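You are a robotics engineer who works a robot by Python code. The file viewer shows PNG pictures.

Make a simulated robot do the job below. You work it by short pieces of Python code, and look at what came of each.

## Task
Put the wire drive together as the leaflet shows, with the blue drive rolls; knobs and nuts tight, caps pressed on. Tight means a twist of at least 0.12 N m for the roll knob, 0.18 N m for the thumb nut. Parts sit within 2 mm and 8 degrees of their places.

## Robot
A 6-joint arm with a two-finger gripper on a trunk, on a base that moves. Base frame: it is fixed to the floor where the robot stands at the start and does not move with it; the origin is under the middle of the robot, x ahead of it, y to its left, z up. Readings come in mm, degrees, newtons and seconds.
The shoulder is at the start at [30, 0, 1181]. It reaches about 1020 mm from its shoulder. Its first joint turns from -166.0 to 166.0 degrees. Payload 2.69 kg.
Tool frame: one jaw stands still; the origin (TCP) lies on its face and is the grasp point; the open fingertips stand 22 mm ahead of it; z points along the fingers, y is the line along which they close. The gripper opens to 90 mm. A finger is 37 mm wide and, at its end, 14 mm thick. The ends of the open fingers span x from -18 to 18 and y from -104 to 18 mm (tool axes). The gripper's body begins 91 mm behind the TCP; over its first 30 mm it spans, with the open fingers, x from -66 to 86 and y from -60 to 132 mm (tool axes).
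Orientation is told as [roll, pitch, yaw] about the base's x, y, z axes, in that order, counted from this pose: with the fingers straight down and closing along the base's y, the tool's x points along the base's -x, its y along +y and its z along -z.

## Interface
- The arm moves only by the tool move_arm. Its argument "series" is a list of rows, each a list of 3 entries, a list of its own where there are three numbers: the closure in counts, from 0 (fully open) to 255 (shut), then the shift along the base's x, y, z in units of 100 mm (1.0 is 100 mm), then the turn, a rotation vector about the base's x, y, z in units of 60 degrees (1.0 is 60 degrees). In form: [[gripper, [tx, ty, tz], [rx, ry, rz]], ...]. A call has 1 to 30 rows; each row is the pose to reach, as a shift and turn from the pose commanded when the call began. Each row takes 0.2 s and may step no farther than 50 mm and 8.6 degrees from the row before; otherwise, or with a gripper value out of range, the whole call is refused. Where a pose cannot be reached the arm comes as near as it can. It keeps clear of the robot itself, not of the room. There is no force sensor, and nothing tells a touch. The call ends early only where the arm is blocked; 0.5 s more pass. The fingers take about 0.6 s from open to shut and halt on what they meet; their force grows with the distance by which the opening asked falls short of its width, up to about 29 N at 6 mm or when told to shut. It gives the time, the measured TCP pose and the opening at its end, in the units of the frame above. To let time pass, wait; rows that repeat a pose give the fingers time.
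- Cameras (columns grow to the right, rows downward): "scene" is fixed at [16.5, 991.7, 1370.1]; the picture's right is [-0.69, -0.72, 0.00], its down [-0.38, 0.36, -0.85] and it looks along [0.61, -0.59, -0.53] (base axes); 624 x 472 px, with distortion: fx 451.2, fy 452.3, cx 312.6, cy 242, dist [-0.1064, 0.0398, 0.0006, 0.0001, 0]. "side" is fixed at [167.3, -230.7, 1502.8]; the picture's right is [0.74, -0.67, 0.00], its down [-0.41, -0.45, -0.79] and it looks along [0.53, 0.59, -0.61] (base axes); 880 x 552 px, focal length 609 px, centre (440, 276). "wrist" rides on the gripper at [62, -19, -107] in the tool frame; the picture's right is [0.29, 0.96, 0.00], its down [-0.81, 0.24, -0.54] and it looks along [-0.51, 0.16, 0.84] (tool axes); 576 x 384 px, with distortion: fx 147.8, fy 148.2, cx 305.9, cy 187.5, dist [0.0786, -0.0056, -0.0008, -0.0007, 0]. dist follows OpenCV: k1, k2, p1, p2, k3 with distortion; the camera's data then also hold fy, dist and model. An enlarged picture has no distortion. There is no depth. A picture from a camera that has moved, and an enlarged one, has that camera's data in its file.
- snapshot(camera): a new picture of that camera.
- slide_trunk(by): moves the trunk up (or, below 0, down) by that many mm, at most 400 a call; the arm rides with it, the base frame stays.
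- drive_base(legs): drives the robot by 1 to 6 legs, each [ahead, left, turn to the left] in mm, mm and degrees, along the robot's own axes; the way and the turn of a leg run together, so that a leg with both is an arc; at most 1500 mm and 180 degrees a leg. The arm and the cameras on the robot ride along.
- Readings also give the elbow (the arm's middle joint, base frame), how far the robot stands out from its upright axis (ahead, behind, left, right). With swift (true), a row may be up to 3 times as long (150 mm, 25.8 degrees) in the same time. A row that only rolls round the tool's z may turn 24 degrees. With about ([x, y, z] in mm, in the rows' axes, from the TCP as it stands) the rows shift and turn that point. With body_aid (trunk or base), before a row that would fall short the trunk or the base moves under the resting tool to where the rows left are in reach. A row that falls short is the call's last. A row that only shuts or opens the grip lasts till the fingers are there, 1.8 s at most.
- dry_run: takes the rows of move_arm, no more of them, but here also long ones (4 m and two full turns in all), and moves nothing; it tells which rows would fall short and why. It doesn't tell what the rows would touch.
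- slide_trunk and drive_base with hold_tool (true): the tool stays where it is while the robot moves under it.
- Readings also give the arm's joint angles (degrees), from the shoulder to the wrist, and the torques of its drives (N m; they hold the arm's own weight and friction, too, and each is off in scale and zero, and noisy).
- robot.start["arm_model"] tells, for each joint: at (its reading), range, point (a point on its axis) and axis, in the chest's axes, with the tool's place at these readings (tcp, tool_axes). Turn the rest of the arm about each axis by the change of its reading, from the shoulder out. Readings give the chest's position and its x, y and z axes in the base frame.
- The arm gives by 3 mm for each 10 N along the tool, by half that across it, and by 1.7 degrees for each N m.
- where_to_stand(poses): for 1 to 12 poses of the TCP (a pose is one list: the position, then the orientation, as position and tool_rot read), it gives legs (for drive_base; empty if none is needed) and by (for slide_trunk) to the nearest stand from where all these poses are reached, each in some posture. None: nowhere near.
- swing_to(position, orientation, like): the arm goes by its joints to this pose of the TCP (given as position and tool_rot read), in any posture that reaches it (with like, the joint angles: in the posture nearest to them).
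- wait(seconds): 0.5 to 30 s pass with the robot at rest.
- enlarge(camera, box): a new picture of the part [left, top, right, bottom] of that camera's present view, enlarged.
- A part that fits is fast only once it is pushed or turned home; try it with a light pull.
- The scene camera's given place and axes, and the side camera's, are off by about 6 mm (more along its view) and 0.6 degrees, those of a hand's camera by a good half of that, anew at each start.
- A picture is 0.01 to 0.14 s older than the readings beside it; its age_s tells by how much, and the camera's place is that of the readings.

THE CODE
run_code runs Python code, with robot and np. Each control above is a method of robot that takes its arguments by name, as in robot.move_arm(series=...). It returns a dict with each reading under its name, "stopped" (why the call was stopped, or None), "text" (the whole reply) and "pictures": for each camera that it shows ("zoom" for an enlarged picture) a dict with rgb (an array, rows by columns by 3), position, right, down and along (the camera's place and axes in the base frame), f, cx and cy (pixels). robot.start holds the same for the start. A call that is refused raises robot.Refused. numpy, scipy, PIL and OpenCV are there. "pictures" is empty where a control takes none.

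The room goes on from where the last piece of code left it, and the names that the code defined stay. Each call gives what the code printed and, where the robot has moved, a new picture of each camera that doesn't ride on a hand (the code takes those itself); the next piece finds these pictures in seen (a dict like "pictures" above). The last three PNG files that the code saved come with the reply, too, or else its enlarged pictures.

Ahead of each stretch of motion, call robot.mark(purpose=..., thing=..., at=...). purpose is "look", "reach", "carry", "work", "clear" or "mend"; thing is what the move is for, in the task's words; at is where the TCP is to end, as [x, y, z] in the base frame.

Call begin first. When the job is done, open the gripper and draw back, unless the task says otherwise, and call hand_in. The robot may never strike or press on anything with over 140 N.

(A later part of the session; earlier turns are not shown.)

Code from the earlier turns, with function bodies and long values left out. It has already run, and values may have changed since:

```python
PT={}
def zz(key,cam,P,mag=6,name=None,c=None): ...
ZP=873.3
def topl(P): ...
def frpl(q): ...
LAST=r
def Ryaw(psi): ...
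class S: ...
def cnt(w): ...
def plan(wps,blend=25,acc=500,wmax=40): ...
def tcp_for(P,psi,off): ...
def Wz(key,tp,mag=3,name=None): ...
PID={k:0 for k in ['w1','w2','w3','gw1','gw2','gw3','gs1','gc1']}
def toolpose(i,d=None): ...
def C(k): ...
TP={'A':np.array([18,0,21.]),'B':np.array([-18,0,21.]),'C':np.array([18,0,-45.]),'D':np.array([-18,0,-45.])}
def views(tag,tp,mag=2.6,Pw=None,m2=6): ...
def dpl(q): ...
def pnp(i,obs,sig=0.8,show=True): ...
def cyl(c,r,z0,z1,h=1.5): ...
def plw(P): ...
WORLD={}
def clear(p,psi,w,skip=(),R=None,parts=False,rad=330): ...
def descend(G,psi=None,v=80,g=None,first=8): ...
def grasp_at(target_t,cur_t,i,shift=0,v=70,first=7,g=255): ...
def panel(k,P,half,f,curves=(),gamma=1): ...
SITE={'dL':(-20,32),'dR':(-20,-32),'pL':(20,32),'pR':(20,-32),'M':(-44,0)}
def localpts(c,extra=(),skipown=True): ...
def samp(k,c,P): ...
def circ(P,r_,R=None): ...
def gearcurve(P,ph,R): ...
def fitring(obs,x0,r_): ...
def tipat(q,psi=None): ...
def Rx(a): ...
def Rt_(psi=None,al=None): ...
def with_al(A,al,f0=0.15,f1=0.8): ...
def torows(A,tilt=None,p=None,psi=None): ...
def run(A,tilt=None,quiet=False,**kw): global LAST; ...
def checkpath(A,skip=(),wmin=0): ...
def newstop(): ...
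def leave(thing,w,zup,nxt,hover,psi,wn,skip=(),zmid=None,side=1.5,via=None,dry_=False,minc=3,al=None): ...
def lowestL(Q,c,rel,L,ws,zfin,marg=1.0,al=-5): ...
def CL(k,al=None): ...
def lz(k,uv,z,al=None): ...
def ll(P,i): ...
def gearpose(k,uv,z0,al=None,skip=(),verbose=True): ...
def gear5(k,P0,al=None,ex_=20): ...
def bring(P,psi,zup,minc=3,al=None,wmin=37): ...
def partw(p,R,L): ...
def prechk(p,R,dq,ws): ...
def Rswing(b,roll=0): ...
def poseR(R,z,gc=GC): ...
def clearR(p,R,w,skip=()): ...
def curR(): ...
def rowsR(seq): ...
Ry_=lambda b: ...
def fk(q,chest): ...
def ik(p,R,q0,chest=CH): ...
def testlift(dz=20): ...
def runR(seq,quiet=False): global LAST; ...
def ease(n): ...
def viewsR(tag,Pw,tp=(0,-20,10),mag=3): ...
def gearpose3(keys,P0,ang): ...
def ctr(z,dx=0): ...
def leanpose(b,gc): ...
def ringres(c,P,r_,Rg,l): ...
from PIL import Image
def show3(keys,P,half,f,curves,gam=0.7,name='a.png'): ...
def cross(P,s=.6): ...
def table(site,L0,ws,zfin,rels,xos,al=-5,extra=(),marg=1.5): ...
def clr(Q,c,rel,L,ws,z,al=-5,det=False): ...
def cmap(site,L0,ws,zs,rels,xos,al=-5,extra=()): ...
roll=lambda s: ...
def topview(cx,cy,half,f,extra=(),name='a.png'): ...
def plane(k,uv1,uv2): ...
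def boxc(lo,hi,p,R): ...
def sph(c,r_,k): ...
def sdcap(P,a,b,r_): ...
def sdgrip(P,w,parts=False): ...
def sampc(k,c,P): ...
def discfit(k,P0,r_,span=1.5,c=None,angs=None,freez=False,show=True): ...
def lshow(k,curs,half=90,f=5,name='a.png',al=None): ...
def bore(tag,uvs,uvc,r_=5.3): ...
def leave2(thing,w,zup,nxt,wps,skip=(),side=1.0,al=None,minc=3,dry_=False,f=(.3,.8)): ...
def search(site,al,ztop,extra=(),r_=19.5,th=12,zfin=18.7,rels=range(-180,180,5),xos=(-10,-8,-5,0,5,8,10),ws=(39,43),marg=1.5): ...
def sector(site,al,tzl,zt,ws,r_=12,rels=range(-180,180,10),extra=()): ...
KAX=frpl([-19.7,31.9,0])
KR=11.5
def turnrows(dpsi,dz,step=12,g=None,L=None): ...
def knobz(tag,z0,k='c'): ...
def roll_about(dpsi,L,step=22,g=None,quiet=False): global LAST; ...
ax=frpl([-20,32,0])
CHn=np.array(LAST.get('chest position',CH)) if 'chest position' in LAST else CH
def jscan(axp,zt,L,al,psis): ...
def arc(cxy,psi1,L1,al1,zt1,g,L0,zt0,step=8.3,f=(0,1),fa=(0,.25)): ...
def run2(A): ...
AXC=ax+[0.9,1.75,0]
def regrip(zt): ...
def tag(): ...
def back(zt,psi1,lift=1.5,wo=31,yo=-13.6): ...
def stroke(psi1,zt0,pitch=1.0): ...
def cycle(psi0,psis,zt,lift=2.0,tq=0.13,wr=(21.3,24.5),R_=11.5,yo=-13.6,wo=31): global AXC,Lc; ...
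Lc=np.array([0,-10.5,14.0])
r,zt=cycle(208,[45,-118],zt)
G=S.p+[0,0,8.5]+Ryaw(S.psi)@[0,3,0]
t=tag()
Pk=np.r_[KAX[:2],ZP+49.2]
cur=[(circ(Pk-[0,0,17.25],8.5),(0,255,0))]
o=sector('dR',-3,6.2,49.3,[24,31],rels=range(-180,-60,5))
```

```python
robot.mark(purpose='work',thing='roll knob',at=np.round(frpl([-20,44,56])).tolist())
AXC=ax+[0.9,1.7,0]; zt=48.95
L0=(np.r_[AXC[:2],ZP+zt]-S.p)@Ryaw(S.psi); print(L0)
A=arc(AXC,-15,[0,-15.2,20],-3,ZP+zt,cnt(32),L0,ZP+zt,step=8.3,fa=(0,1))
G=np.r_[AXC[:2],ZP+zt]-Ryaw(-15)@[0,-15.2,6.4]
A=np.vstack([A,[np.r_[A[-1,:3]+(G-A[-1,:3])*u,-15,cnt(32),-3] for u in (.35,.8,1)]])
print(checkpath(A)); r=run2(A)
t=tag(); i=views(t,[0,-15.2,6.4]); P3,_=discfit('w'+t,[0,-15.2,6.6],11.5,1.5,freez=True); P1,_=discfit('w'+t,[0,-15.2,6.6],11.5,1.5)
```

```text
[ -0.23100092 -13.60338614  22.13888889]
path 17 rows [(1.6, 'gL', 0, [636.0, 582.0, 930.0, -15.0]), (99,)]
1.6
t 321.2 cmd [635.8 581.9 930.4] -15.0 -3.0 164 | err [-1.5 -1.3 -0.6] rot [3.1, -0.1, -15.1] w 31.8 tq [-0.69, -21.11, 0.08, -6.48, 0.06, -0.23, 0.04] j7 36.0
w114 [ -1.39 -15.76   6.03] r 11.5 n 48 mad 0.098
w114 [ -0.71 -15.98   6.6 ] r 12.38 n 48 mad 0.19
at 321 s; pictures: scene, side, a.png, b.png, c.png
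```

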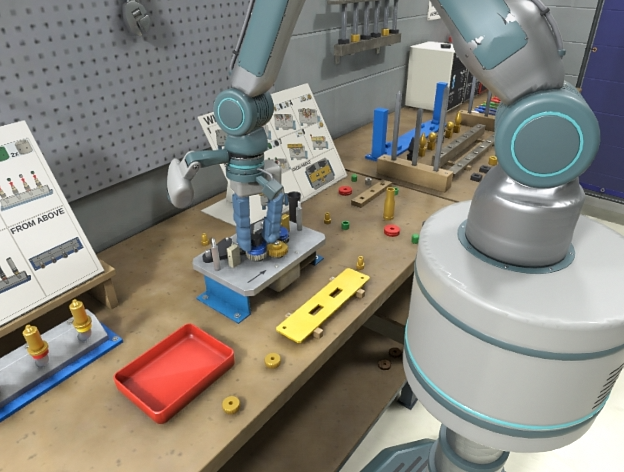

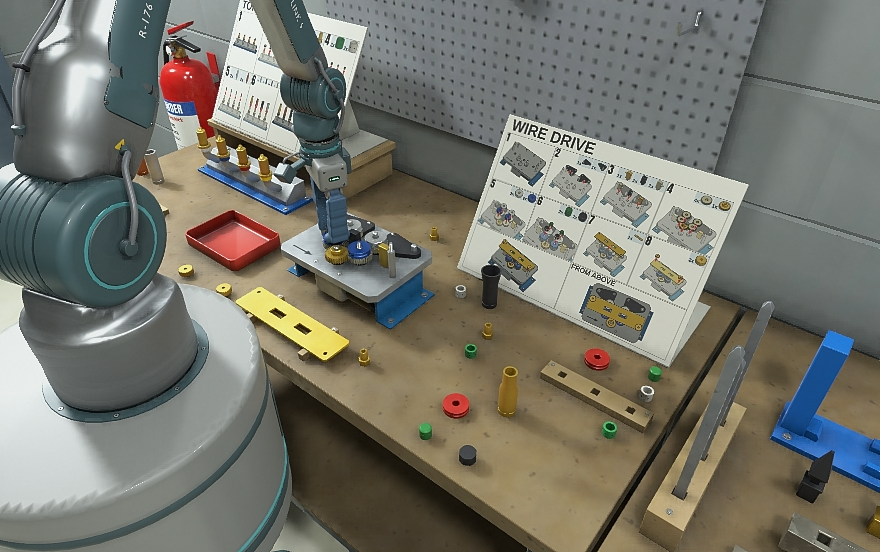

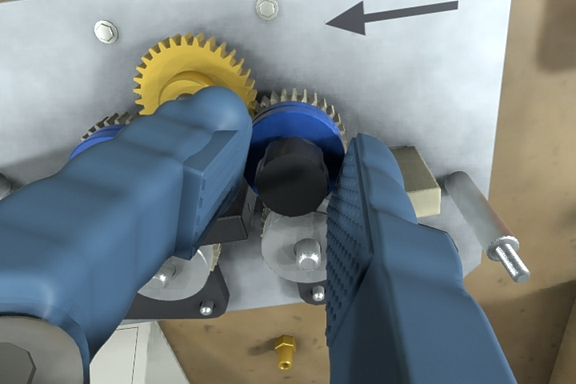

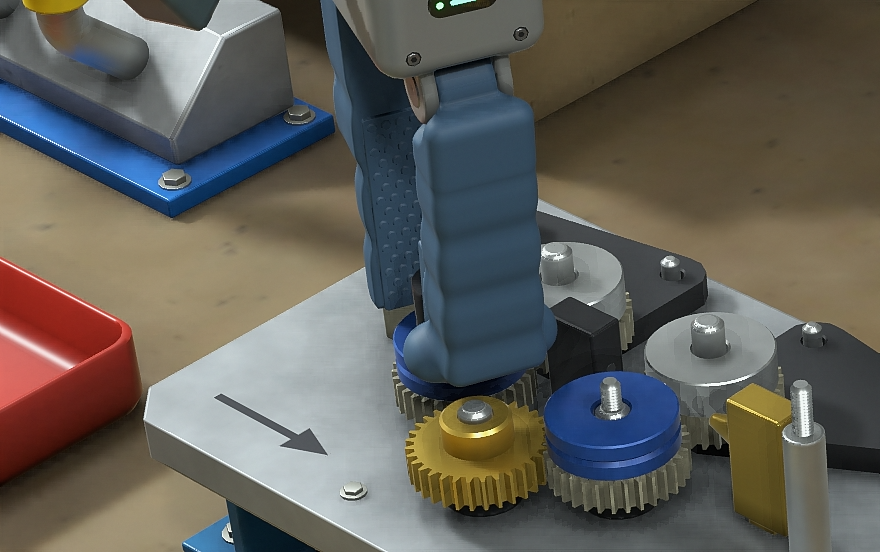

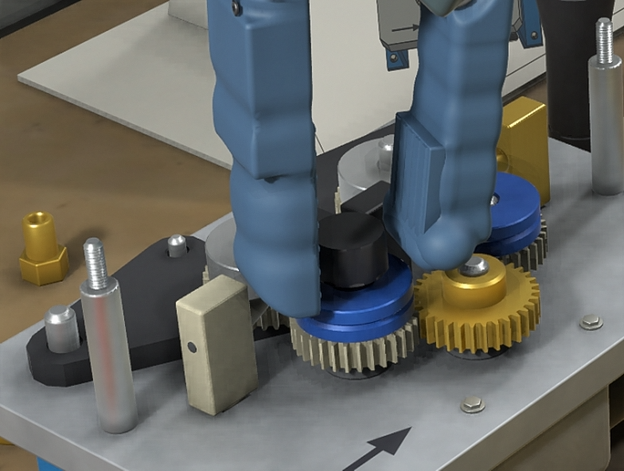

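```python
AXC=S.p+Ryaw(S.psi)@[-1.1,-15.8,0]; Lc=np.array([0,-11.8,6.4])
r=regrip(zt); assert 22<r['width']<25
def wshot(): 
    t=tag(); i=newstop(); Wz('w'+t,Lc,6); PID['w'+t]=i; return 'w'+t
ks=[wshot()]
for ps in (-27,-45,-63,-81):
    r,zt=stroke(ps,zt); ks.append(wshot())
    if r['joint torques'][6]>0.2: break
ims=[]
for k in ks:
    p_,R_=toolpose(PID[k]); ims.append(panel(k,p_+R_@Rx(S.al).T@(Lc+[0,0,4]),110,1.8,[],.5))
Image.fromarray(np.hstack(ims)).save('a.png')
```

```text
t 322.0 cmd [635.8 577.8 930.4] -15.0 -3.0 255 | err [-1.5 -0.7  0. ] rot [3.4, -0.1, -15.1] w 23.5 tq [0.09, -20.73, 0.19, -5.64, -0.15, 0.29, 0.04] j7 34.9
t 323.1 cmd [638.1 576.9 930.4] -27.0 -3.0 255 | err [ 0.1 -1.4 -0.5] rot [3.0, 0.0, -26.6] w 22.6 tq [-2.14, -21.34, 0.16, -5.51, 0.48, 0.02, 0.16] j7 48.2
t 324.4 cmd [641.1 574.7 930.3] -45.0 -3.0 255 | err [-1.6 -0.8 -0.1] rot [2.9, -0.1, -44.7] w 23.9 tq [0.44, -21.66, 0.09, -6.23, 0.43, -0.34, 0.32] j7 68.8
at 324 s; pictures: scene, side, a.png
```

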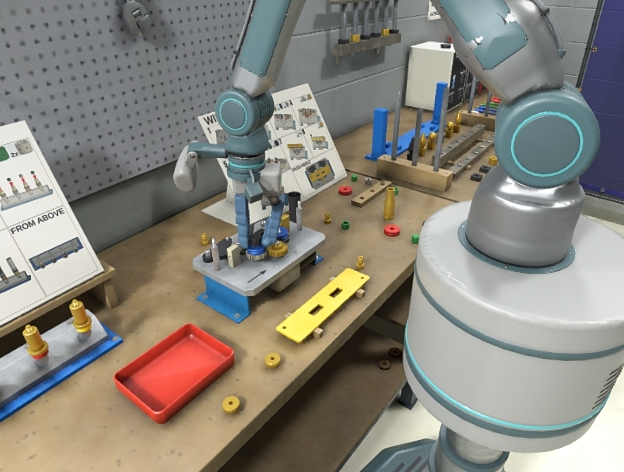

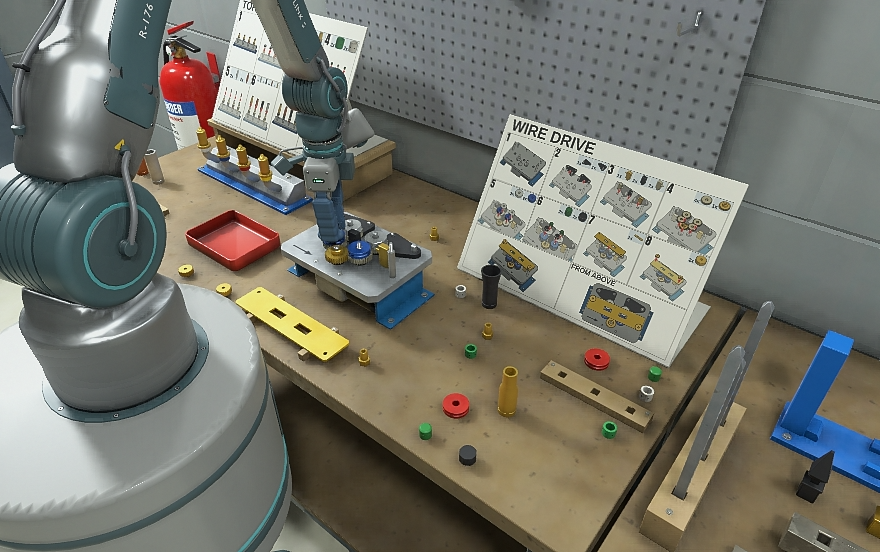

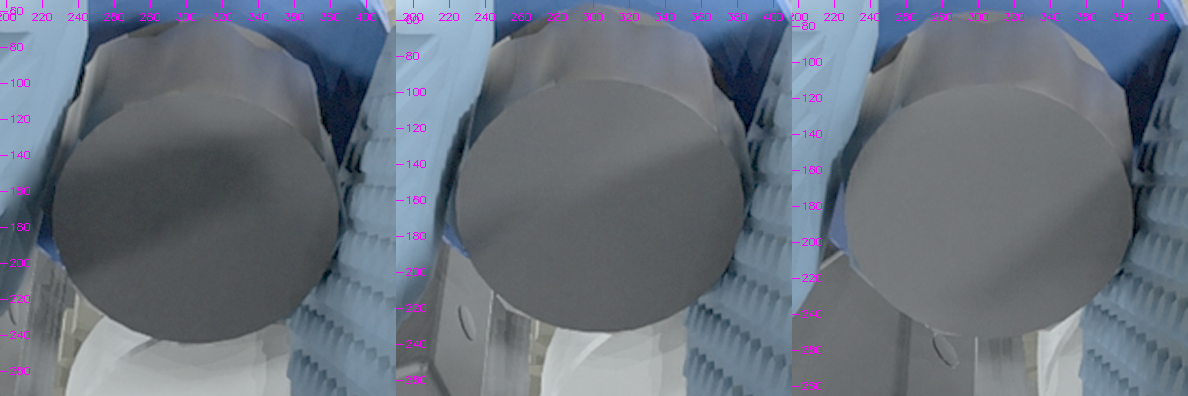

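```python
WORLD['on_kL']=plw(cyl(SITE['dL'],12.4,30.7,49.4))
PT['knobA']=np.array([533.65,120.11,817.25])
psi=55.
hov=tcp_for(PT['knobA'],psi,[0,-14.5,13])+[1.0,1.5,24]
wps=[([hov[0]+8,hov[1]+25,ZP+90],psi,cnt(34),240,40),(hov,psi,cnt(34),150)]
A=leave2('roll knob',31,ZP+104,'roll knob',wps,skip=('on_kL',),side=2.5,al=-8,dry_=True)
q=np.array(LAST['joint angles'])
for a in A:
    q=ik(a[:3],Rt_(a[3],a[5]),q,CHn); print(a.round(0),clear(a[:3],a[3],90*(1-a[4]/255),R=Rt_(a[3],a[5])),q.round(0))
```

```text
path 19 rows [(1.0, 'armL', 0, [642.0, 576.0, 934.0, -45.0]), (51.8, 'trunk', 1, [529.0, 149.0, 932.0, 55.0])]
every row is in reach
[643. 576. 939. -45. 167.  -3.] [(2.5, 'armL', 0), (99, '', 0)] [-26.  33.   0. 121.   2.  22.  69.]
[643. 575. 965. -45. 167.  -3.] [(19.3, 'on_kL', 0), (99, '', 0)] [-26.  30.   0. 122.   2.  26.  69.]
[635. 545. 978. -38. 166.  -3.] [(99, '', 0), (99, '', 0)] [-23.  27.   0. 125.   3.  26.  58.]
[626. 512. 977. -30. 166.  -3.] [(99, '', 0), (99, '', 0)] [-19.  25.   0. 128.   5.  25.  45.]
[617. 480. 976. -22. 165.  -3.] [(99, '', 0), (99, '', 0)] [-15.  24.   0. 131.   6.  23.  31.]
[608. 447. 975. -14. 165.  -3.] [(99, '', 0), (99, '', 0)] [-10.  23.   0. 133.   7.  23.  18.]
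[600. 414. 974.  -6. 164.  -3.] [(99, '', 0), (99, '', 0)] [ -5.  22.   0. 135.   8.  22.   4.]
[591. 381. 973.   1. 163.  -4.] [(99, '', 0), (99, '', 0)] [  0.  22.   0. 137.  10.  22. -11.]
[582. 348. 971.   9. 163.  -4.] [(99, '', 0), (99, '', 0)] [  6.  22.   0. 137.  11.  23. -25.]
[574. 316. 970.  17. 162.  -5.] [(99, '', 0), (99, '', 0)] [ 12.  22.   0. 138.  11.  24. -39.]
[565. 283. 969.  25. 161.  -6.] [(99, '', 0), (91.9, 'trunk', 1)] [ 17.  22.   0. 137.  10.  25. -51.]
[556. 250. 968.  32. 161.  -7.] [(99, '', 0), (73.3, 'trunk', 1)] [ 22.  23.   0. 136.   8.  27. -62.]
[547. 217. 967.  40. 160.  -7.] [(99, '', 0), (60.8, 'trunk', 1)] [ 27.  24.   0. 134.   6.  29. -72.]
[539. 184. 965.  48. 160.  -8.] [(99, '', 0), (55.0, 'trunk', 1)] [ 32.  25.   0. 132.   3.  30. -82.]
[530. 154. 946.  54. 159.  -8.] [(99, '', 0), (52.0, 'trunk', 1)] [ 35.  29.   0. 130.  -0.  29. -89.]
[527. 144. 918.  55. 159.  -8.] [(99, '', 0), (52.9, 'trunk', 1)] [ 37.  33.   0. 130.  -1.  25. -91.]
[525. 138. 889.  55. 159.  -8.] [(99, '', 0), (54.9, 'trunk', 1)] [ 38.  38.   0. 129.  -1.  22. -91.]
[523. 132. 863.  55. 159.  -8.] [(25.9, 'knobA', 2), (56.2, 'trunk', 1)] [ 38.  41.   0. 128.  -2.  19. -92.]
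[523. 130. 854.  55. 159.  -8.] [(16.2, 'knobA', 0), (57.0, 'trunk', 1)] [ 39.  43.   0. 127.  -2.  18. -92.]
at 324 s; pictures: scene, side
```

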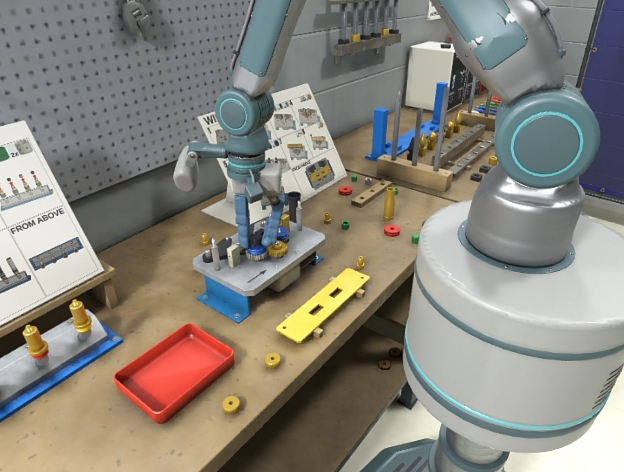

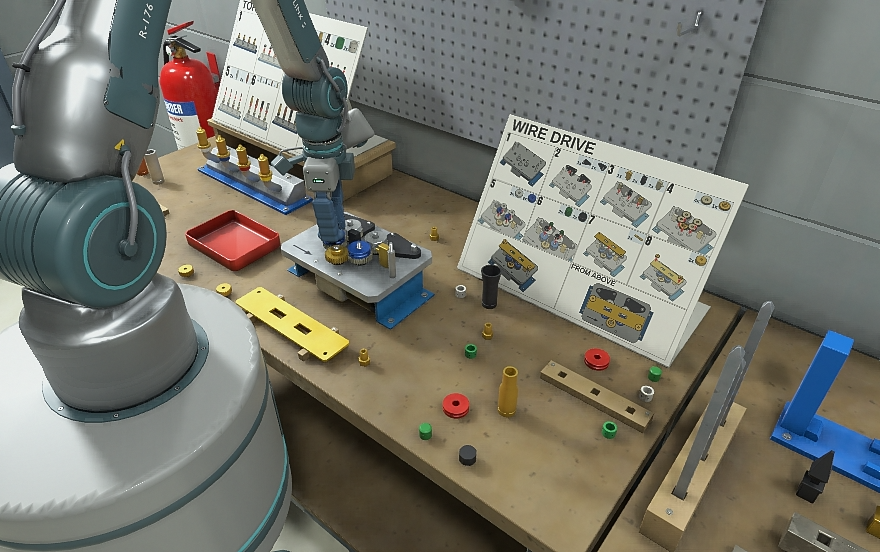

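```python
r=leave2('roll knob',31,ZP+104,'roll knob',wps,skip=('on_kL',),side=1.6,al=-8,minc=1.2)
t=tag(); i=views(t,[0,-14.5,37],mag=4.5)
P0=lz('w'+t,(300,186),37); print(P0, r['joint angles'])
zz('sK1','side',frpl([-20,32,45]),6,'b.png'); knobz('K1',49.3,'s')
Pk=np.r_[KAX[:2],ZP+49.2]
Image.fromarray(np.hstack([panel(k,Pk-[0,0,10],60,4.5,[],.55) for k in ('s113','sK1')])).save('c.png')
```

```text
path 19 rows [(1.4, 'armL', 0, [642.0, 575.0, 935.0, -45.0]), (51.8, 'trunk', 1, [529.0, 149.0, 932.0, 55.0])]
t 330.1 cmd [522.8 129.9 854.2] 55.0 -8.0 159 | err [-0.8 -1.6 -0.5] rot [8.4, -0.2, 54.8] w 33.8 tq [-0.37, -21.66, 0.13, -3.12, -0.02, 0.2, 0.01] j7 -92.3
[ -0.595688   -17.06786776  37.        ] [38.6, 42.7, 0.0, 127.2, -1.5, 18.3, -92.3]
sK1 top z 49.34 side off 0.46 r 11.46
at 330 s; pictures: scene, side, a.png, b.png, c.png
```

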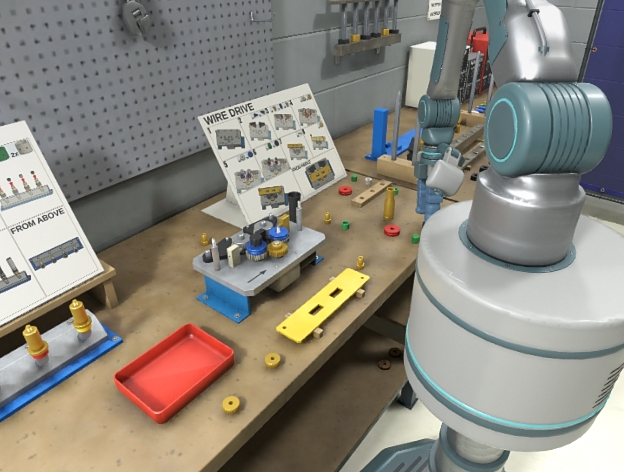

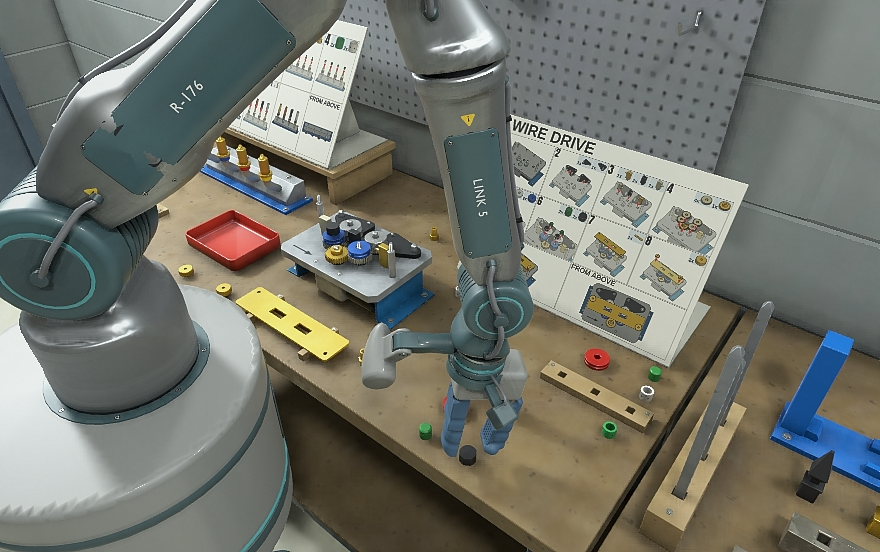

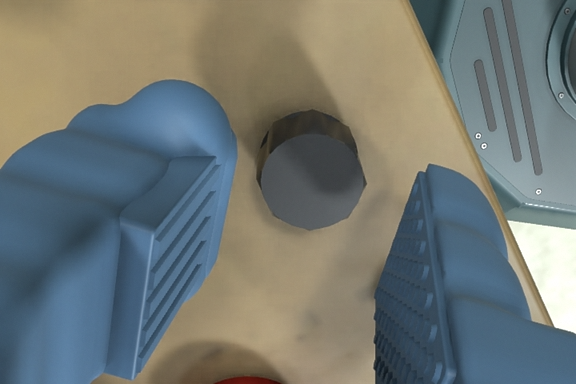

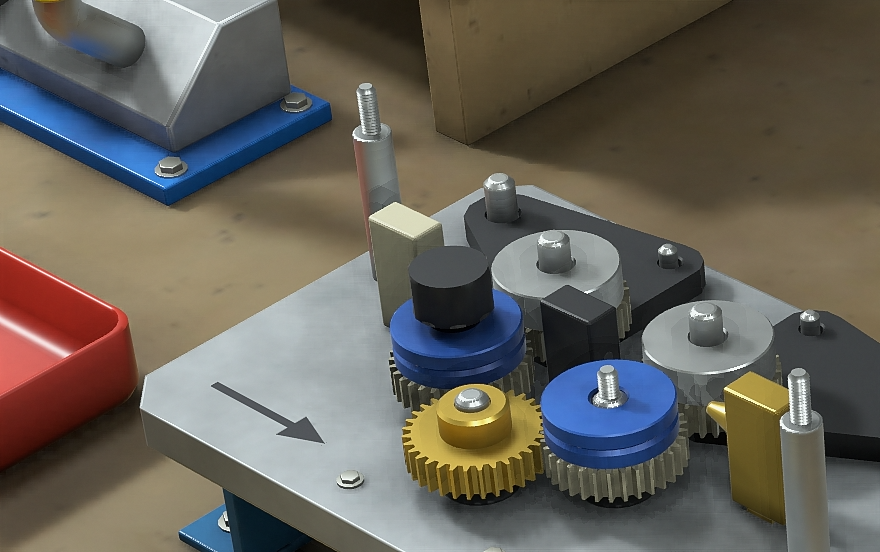

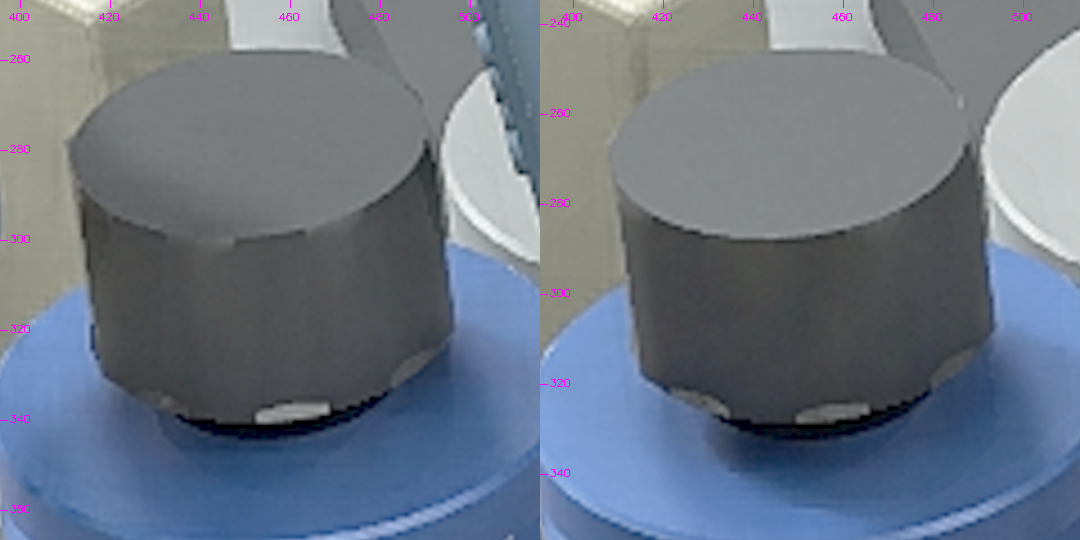

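```python
k='w'+t
P1,rr=discfit(k,lz(k,(311,182),36.8),11.5,1.0); P3,_=discfit(k,P1,11.5,.7,freez=True); print(ll(PT['knobA'],i))
lshow(k,[(circ(P1,rr),(255,0,0))],half=80)
```

```text
w118 [  0.84 -14.59  36.8 ] r 11.56 n 48 mad 0.058
w118 [  1.16 -14.71  36.05] r 11.5 n 48 mad 0.059
[  0.10456368 -14.49553577  36.44954882]
at 330 s; pictures: a.png
```

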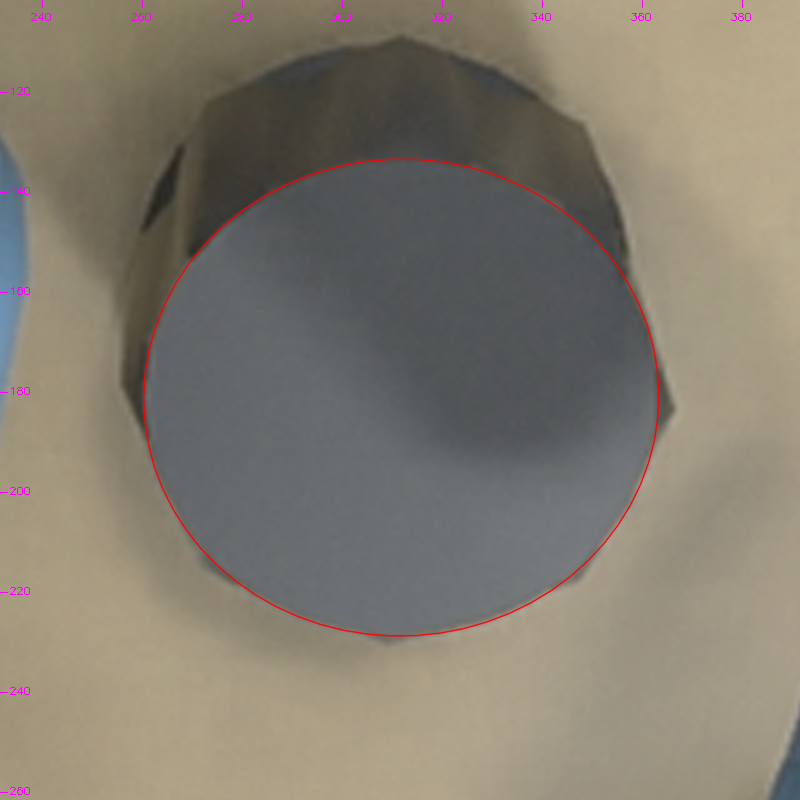

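```python
A=grasp_at([0.2,-14.2,12.2],[1.0,-14.65,36.4],i,shift=3.3,v=60)
robot.mark(purpose='reach',thing='roll knob',at=A[-1,:3].round().tolist())
r=run(A)
assert 21.5<r['width']<25
WORLD.pop('knobA')
psiK=208.
hovP=tcp_for(frpl([*SITE['dR'],52.4]),psiK,[0,-10.5,12.2])
robot.mark(purpose='carry',thing='roll knob',at=hovP.round().tolist())
testlift(15)
t=tag(); i=views(t,[0,-10.5,12.2],mag=4.5)
P1,rr=discfit('w'+t,[0,-10.5,12.2],11.5,1.5); P3,_=discfit('w'+t,P1,11.5,.7,freez=True)
```

```text
t 331.9 cmd [525.4 127.1 830. ] 55.0 -8.0 255 | err [-1.3 -1.1  0.2] rot [8.1, 0.0, 54.8] w 23.2 tq [-0.26, -22.63, 0.12, -2.82, 0.07, 0.28, -0.02] j7 -91.9
t 332.8 cmd [525.4 127.1 845. ] 55.0 -8.0 255 | err [-2.3 -2.  -1.6] rot [8.1, 0.0, 54.8] w 23.2 tq [-0.67, -23.07, 0.25, -3.33, -0.07, 0.31, 0.04] j7 -92.2
w119 [  0.25 -10.71  12.2 ] r 11.46 n 48 mad 0.081
w119 [  0.06 -10.62  12.56] r 11.5 n 48 mad 0.092
at 333 s; pictures: scene, side, a.png, b.png, c.png
```

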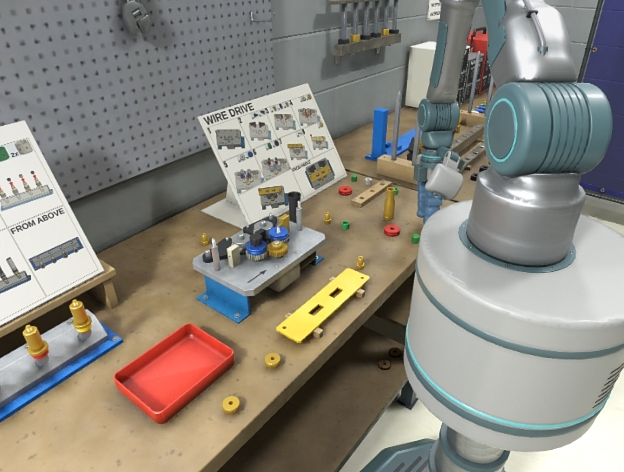

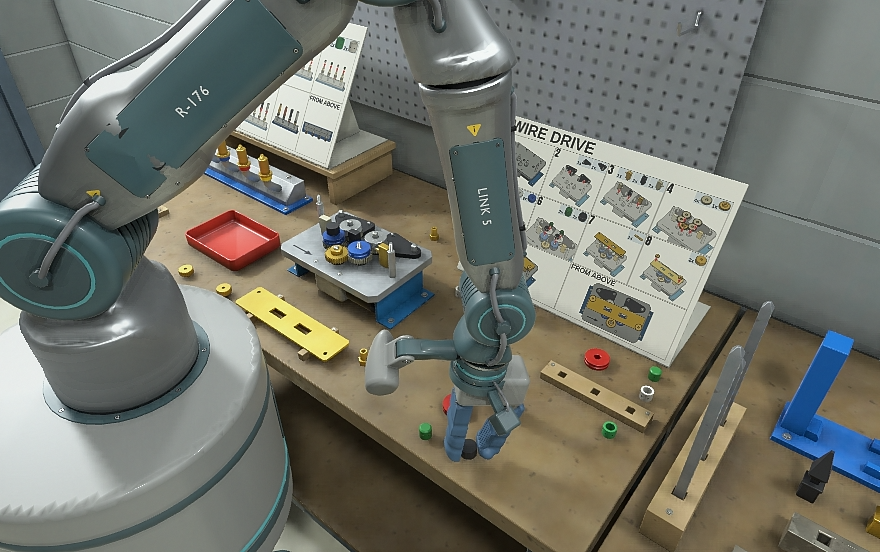

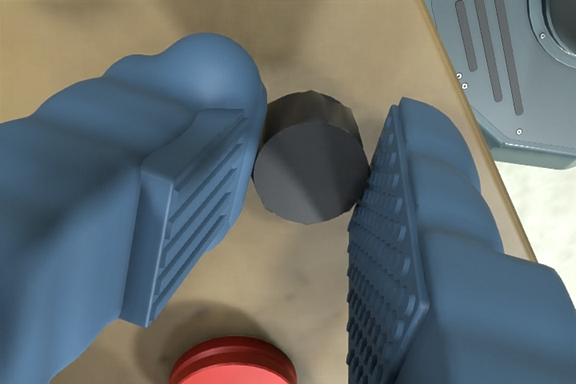

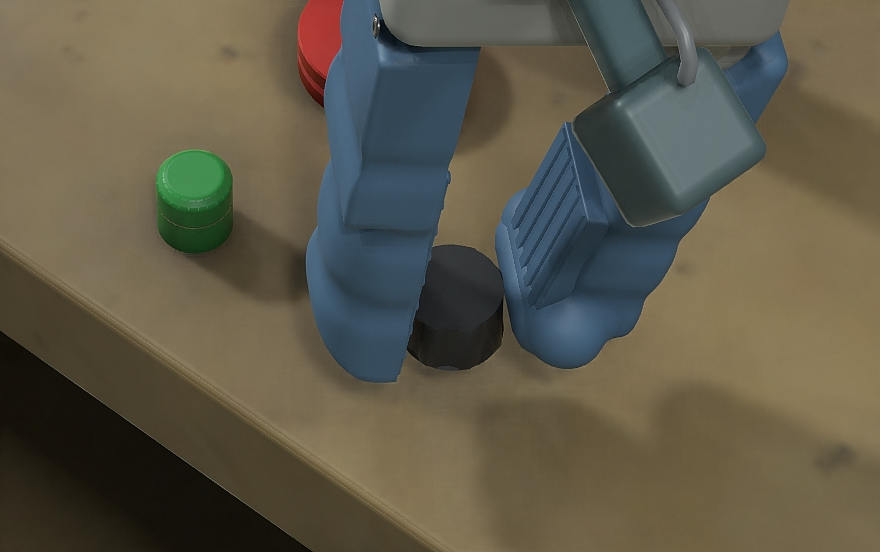

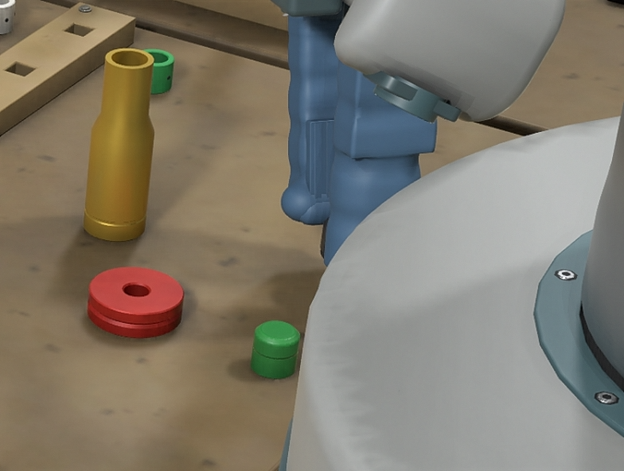

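```python
GL=np.array([0.15,-10.65,12.3]); GB=GL+[0,0,17.25]; psiK=205.
hovP=tcp_for(frpl([*SITE['dR'],43.0]),psiK,GB)+[1.0,1.2,0]
zup=ZP+108
A=plan([([S.p[0]+5,S.p[1]+10,zup-20],S.psi+8,255,200,40),([590,300,zup],120,255,240,60),([hovP[0],hovP[1],zup],psiK,255,240,20),(hovP+[0,0,8],psiK,255,120,4),(hovP,psiK,255,40)])
print(checkpath(A,wmin=24))
q=np.array(LAST['joint angles']); qs=[]
for a in A:
    q=ik(a[:3],Rt_(a[3],-8),q,CHn); qs.append(q)
qs=np.array(qs); print(qs.min(0).round(),qs.max(0).round(),np.abs(np.diff(qs,axis=0)).max(0).round())
assert qs[:,6].min()>-170
r=run(A)
t=tag(); i=views(t,GL,mag=2.6)
P1,rr=discfit('w'+t,GL,11.5,1.0); P3,_=discfit('w'+t,P1,11.5,.7,freez=True)
```

```text
path 24 rows [(10.6, 'on_kL', 1, [647.0, 494.0, 948.0, 205.0]), (55.6, 'trunk', 1, [553.0, 200.0, 971.0, 85.0])]
10.6
[ -21.   23.    0.  125.  -19.   19. -168.] [ 39.  43.   0. 132.  -2.  32. -92.] [4. 6. 0. 1. 2. 5. 5.]
t 338.8 cmd [646.5 493.8 947.6] 205.0 -8.0 255 | err [-0.7 -1.9 -0.9] rot [8.5, -0.1, -155.3] w 23.2 tq [-0.4, -20.31, 0.14, -5.9, -0.21, 0.02, 0.05] j7 -164.8
w120 [  0.26 -10.77  12.3 ] r 11.41 n 48 mad 0.069
w120 [ -0.19 -10.57  13.19] r 11.5 n 48 mad 0.071
at 339 s; pictures: scene, side, a.png, b.png, c.png
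```

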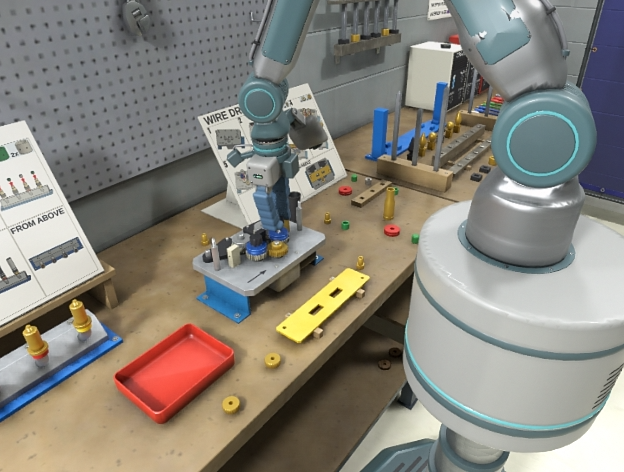

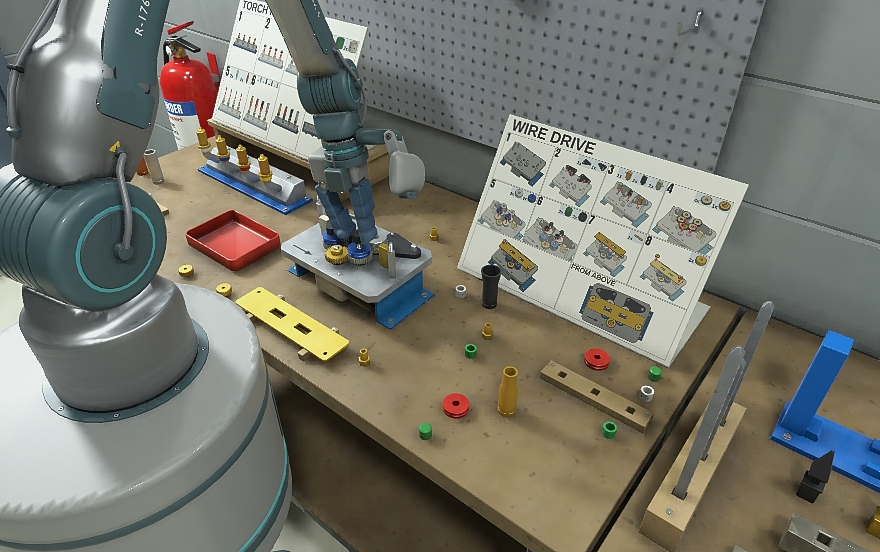

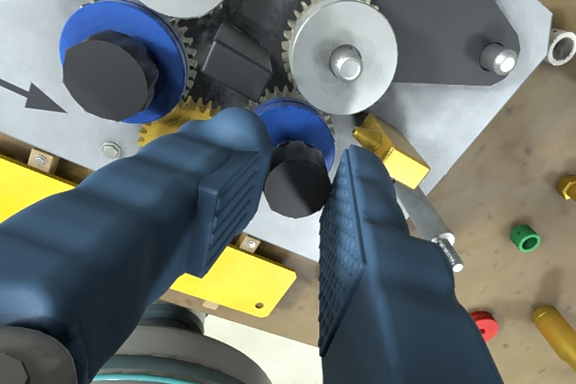

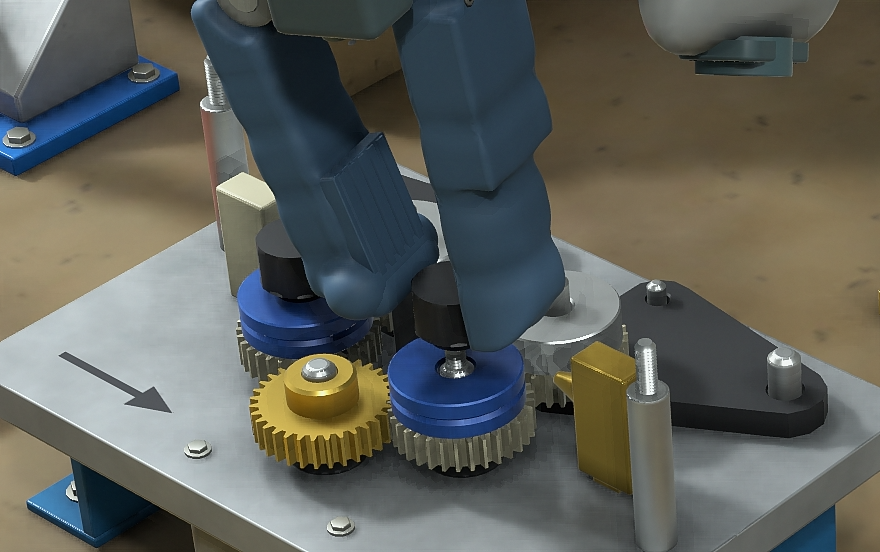

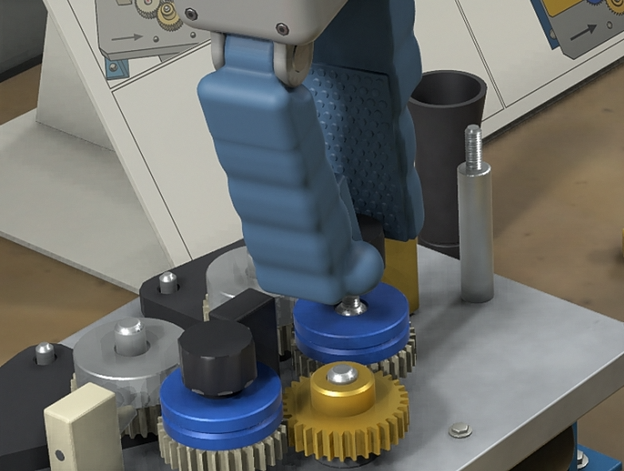

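```python
k='w'+t
p,R=pnp(i,[(k,'pinR',(348,69)),(k,'bigR',(507,64)),(k,'scr1',(110,150)),(k,'arrow',(67,113)),(k,'postR',(458,268))])
Pg=partw(p,R,GL); q=topl(Pg); print(q)
cur=[(circ(Pg,11.5),(255,0,0)),(circ(Pg-[0,0,14],12.3),(255,255,0)),(circ(Pg-[0,0,17.25],8.5),(255,255,0)),(circ(frpl([-20,-32,40]),3),(0,255,0)),(circ(frpl([-20,-32,30.7]),19.5),(0,255,0))]+[(cross(p+R@TP[n]),(255,0,255)) for n in 'ABCD']
show3(['s'+t,'c'+t],Pg-[0,0,10],[90,80],[4.5,5],cur,gam=.55,name='c.png')
def sector2(site,al,L,zt,w,rels=range(-180,180,10)):
    c=np.array(SITE[site],float) if isinstance(site,str) else np.array(site,float); Q=localpts(c); Q=Q[(Q[:,2]>28)&(np.linalg.norm(Q[:,:2]-c,axis=1)>6.5)]; out=[]
    for rel in rels:
        t_=Rx(al).T@np.array(L,float); R_=Ryaw(rel)@Rx(al); t0=np.array([c[0],c[1],zt])-R_@t_
        T=(Q-t0)@R_; d=sdgrip(T,w,True)[:3]; j,m=np.unravel_index(d.argmin(),d.shape)
        if d.min()<2.0: out.append((rel,round(float(d.min()),1),int(j),Q[m].round().tolist()))
    return out
print(sector2('dR',-8,[0,-10.4,12.4],51.5,24)); print(sector2('dR',-8,[0,-13.4,15],51.5,31)); print(sector2('dR',-8,[0,-13.,15.5],49.7,29.5)); print(sector2('dR',-8,[0,-10.4,13],49.7,24))
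```

```text
pose-cmd [-0.12 -2.06 -0.39] [-7.64 -3.46 -0.16] res [ 1.3  0.   0.6 -0.  -0.1  1.3 -0.4 -0.1 -0.9 -1.1]
[-19.22903472 -33.06724769  59.78690195]
[]
[]
[(120, 2.0, 2, [-2.0, -10.0, 40.0]), (130, 2.0, 2, [-6.0, -8.0, 40.0]), (140, 2.0, 2, [-6.0, -10.0, 40.0]), (150, 2.0, 2, [-6.0, -10.0, 40.0]), (160, 2.0, 2, [-4.0, -10.0, 40.0]), (170, 2.0, 2, [-4.0, -8.0, 40.0])]
[(-180, 1.1, 2, [-6.0, -8.0, 40.0]), (-80, 1.7, 0, [-6.0, -10.0, 40.0]), (-70, 1.9, 0, [-6.0, -10.0, 40.0]), (10, 1.7, 0, [-6.0, -10.0, 40.0]), (110, 1.2, 2, [-2.0, -10.0, 40.0]), (120, 0.8, 2, [-6.0, -10.0, 40.0]), (130, 0.9, 2, [-6.0, -10.0, 40.0]), (140, 1.1, 2, [-6.0, -10.0, 40.0]), (150, 1.2, 2, [-6.0, -10.0, 40.0]), (160, 1.0, 2, [-6.0, -10.0, 40.0]), (170, 0.8, 2, [-6.0, -10.0, 40.0])]
at 339 s; pictures: c.png
```

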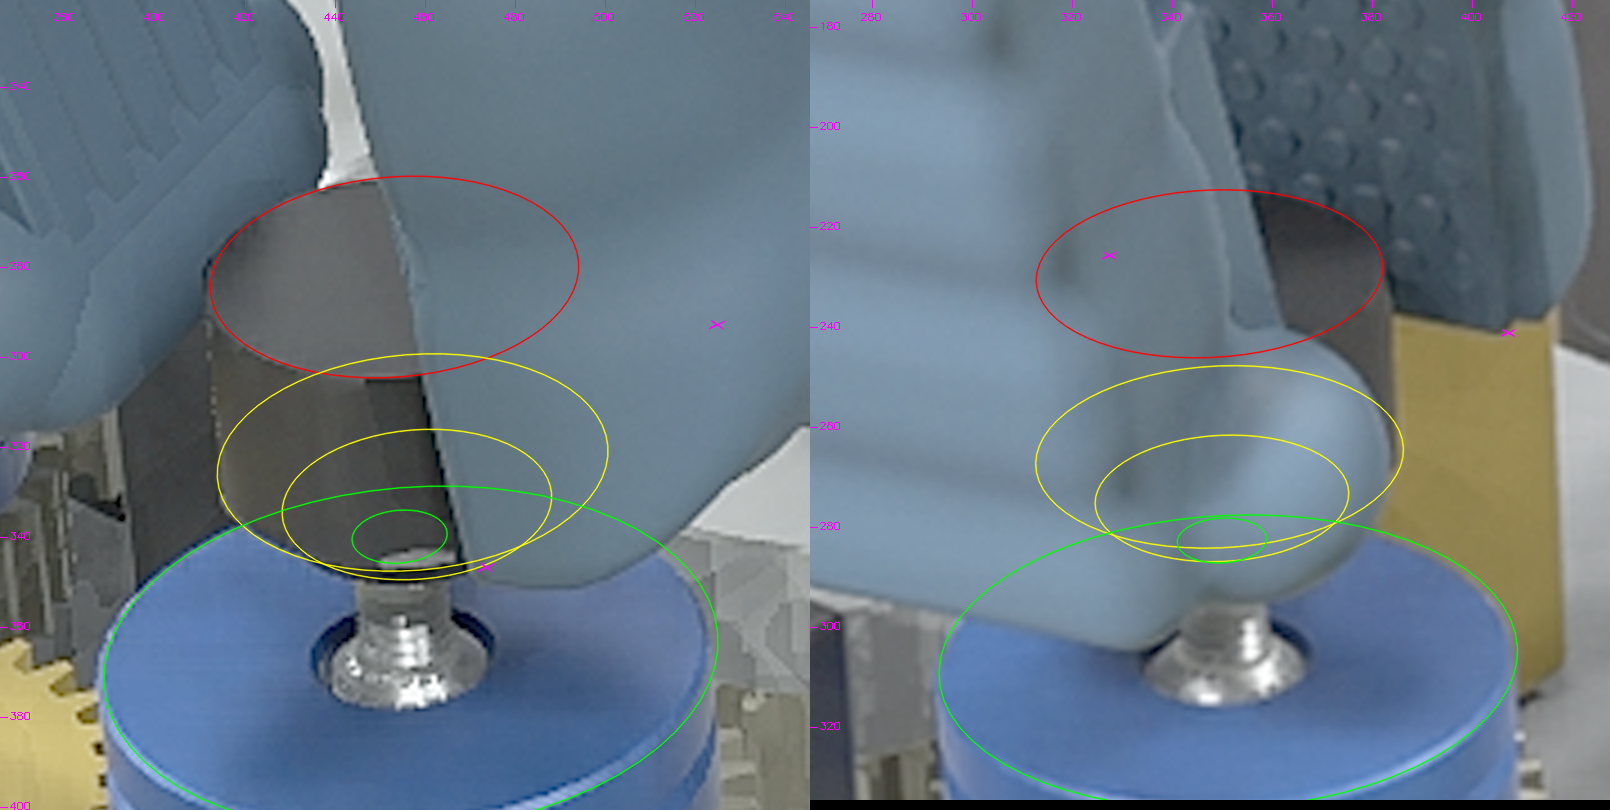

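```python
G=S.p+dpl([-0.55,0.95,0]); G[2]=ZP+50.3+GL[2]
robot.mark(purpose='carry',thing='roll knob',at=np.round(G).tolist())
r=run(descend(G,v=18,first=1.5))
KAX=frpl([-19.7,-32.1,0])
t=tag(); i=views(t,GL); P3,_=discfit('w'+t,GL,11.5,1.,freez=True)
def knobz2(key,z0,angs):
    P=np.r_[KAX[:2],ZP+z0]; b,rb=discfit(key,P,KR,1.0,c=C(key),show=False,angs=angs,freez=False)
    o,d=C(key)['position'],b-C(key)['position']; t=((KAX[:2]-o[:2])@d[:2])/(d[:2]@d[:2]); X=o+d*t; u=d[:2]/np.linalg.norm(d[:2]); e=X[:2]-KAX[:2]
    print(key,'top z',round(X[2]-ZP,2),'side off',round(float(u[0]*e[1]-u[1]*e[0]),2),'r',round(rb,2)); return X[2]-ZP
knobz2('s'+t,52.4,np.arange(70,230,5))
```

```text
t 339.8 cmd [645.8 494.7 937.6] 205.0 -8.0 255 | err [-0.4 -1.1  2.5] rot [8.6, 0.0, -155.3] w 22.8 tq [-1.2, -17.04, 0.16, -3.68, 0.22, 0.42, -0.02] j7 -163.3
w121 [ -0.09 -10.43  13.41] r 11.5 n 48 mad 0.108
s121 top z 52.35 side off 0.35 r 11.58
at 340 s; pictures: scene, side, a.png, b.png, c.png
```

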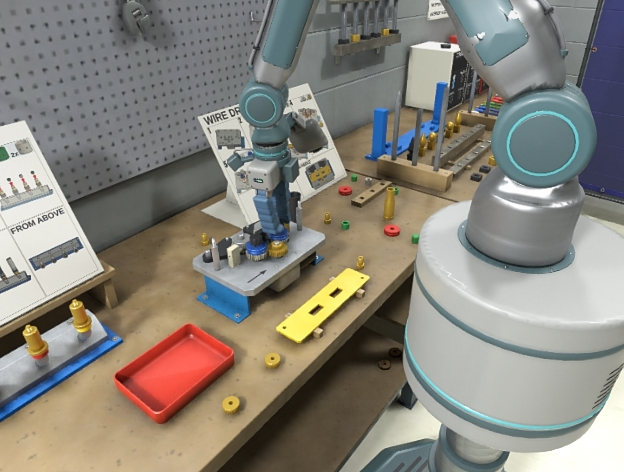

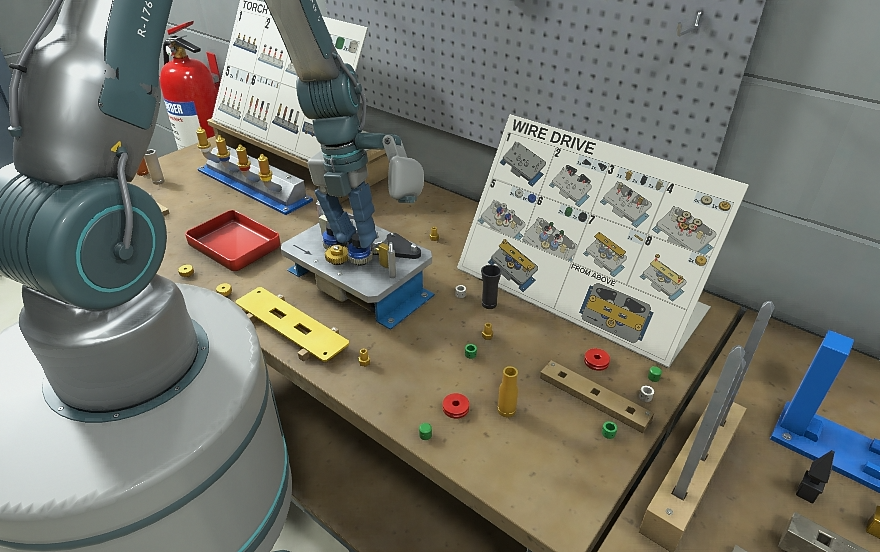

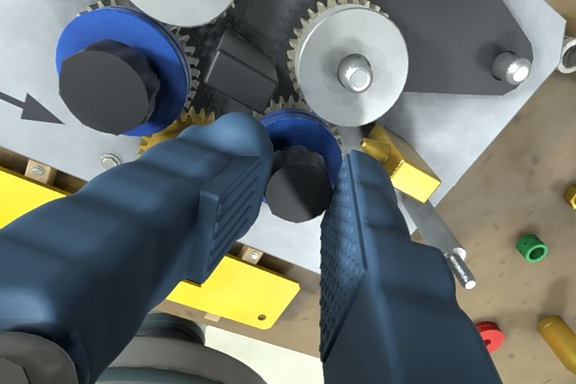

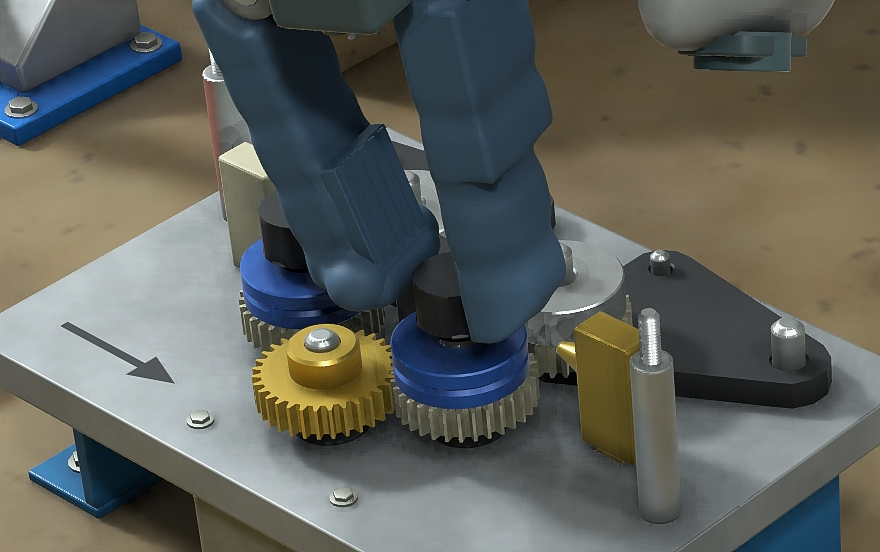

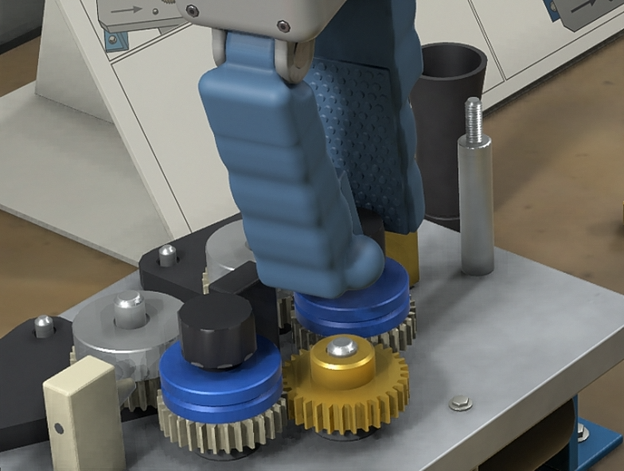

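```python
Lc=np.array([0.0,-10.1,12.3]); AXC=S.p+Ryaw(S.psi)@[0.0,-10.3,0]; print((AXC-frpl([-20,-32,0]))[:2])
robot.mark(purpose='work',thing='roll knob',at=np.round(frpl([-12,-40,63])).tolist())
zt=50.3
r,_=stroke(40,zt,pitch=0); r,_=stroke(-126,zt,pitch=0)
t=tag(); i=views(t,Lc); P3,_=discfit('w'+t,Lc,11.5,1.5,freez=True); knobz(t,51.4,'s')
```

```text
[0.31731485 1.66937243]
t 344.3 cmd [635.  511.8 937.6] 40.0 -8.0 255 | err [ 0.3 -2.2  3.1] rot [8.1, 0.0, 40.2] w 22.8 tq [0.12, -17.92, 0.17, -2.7, -0.2, 0.43, 0.06] j7 -39.2
t 348.9 cmd [649.7 498.1 937.6] -126.0 -8.0 255 | err [-0.4 -1.   1.4] rot [8.1, -0.1, -125.9] w 22.8 tq [-0.5, -17.41, 0.13, -4.79, -0.13, -0.13, -0.02] j7 167.4
w122 [  0.26 -10.61  12.81] r 11.5 n 48 mad 0.075
s122 top z 51.55 side off 0.39 r 11.56
at 349 s; pictures: scene, side, a.png, b.png, c.png
```

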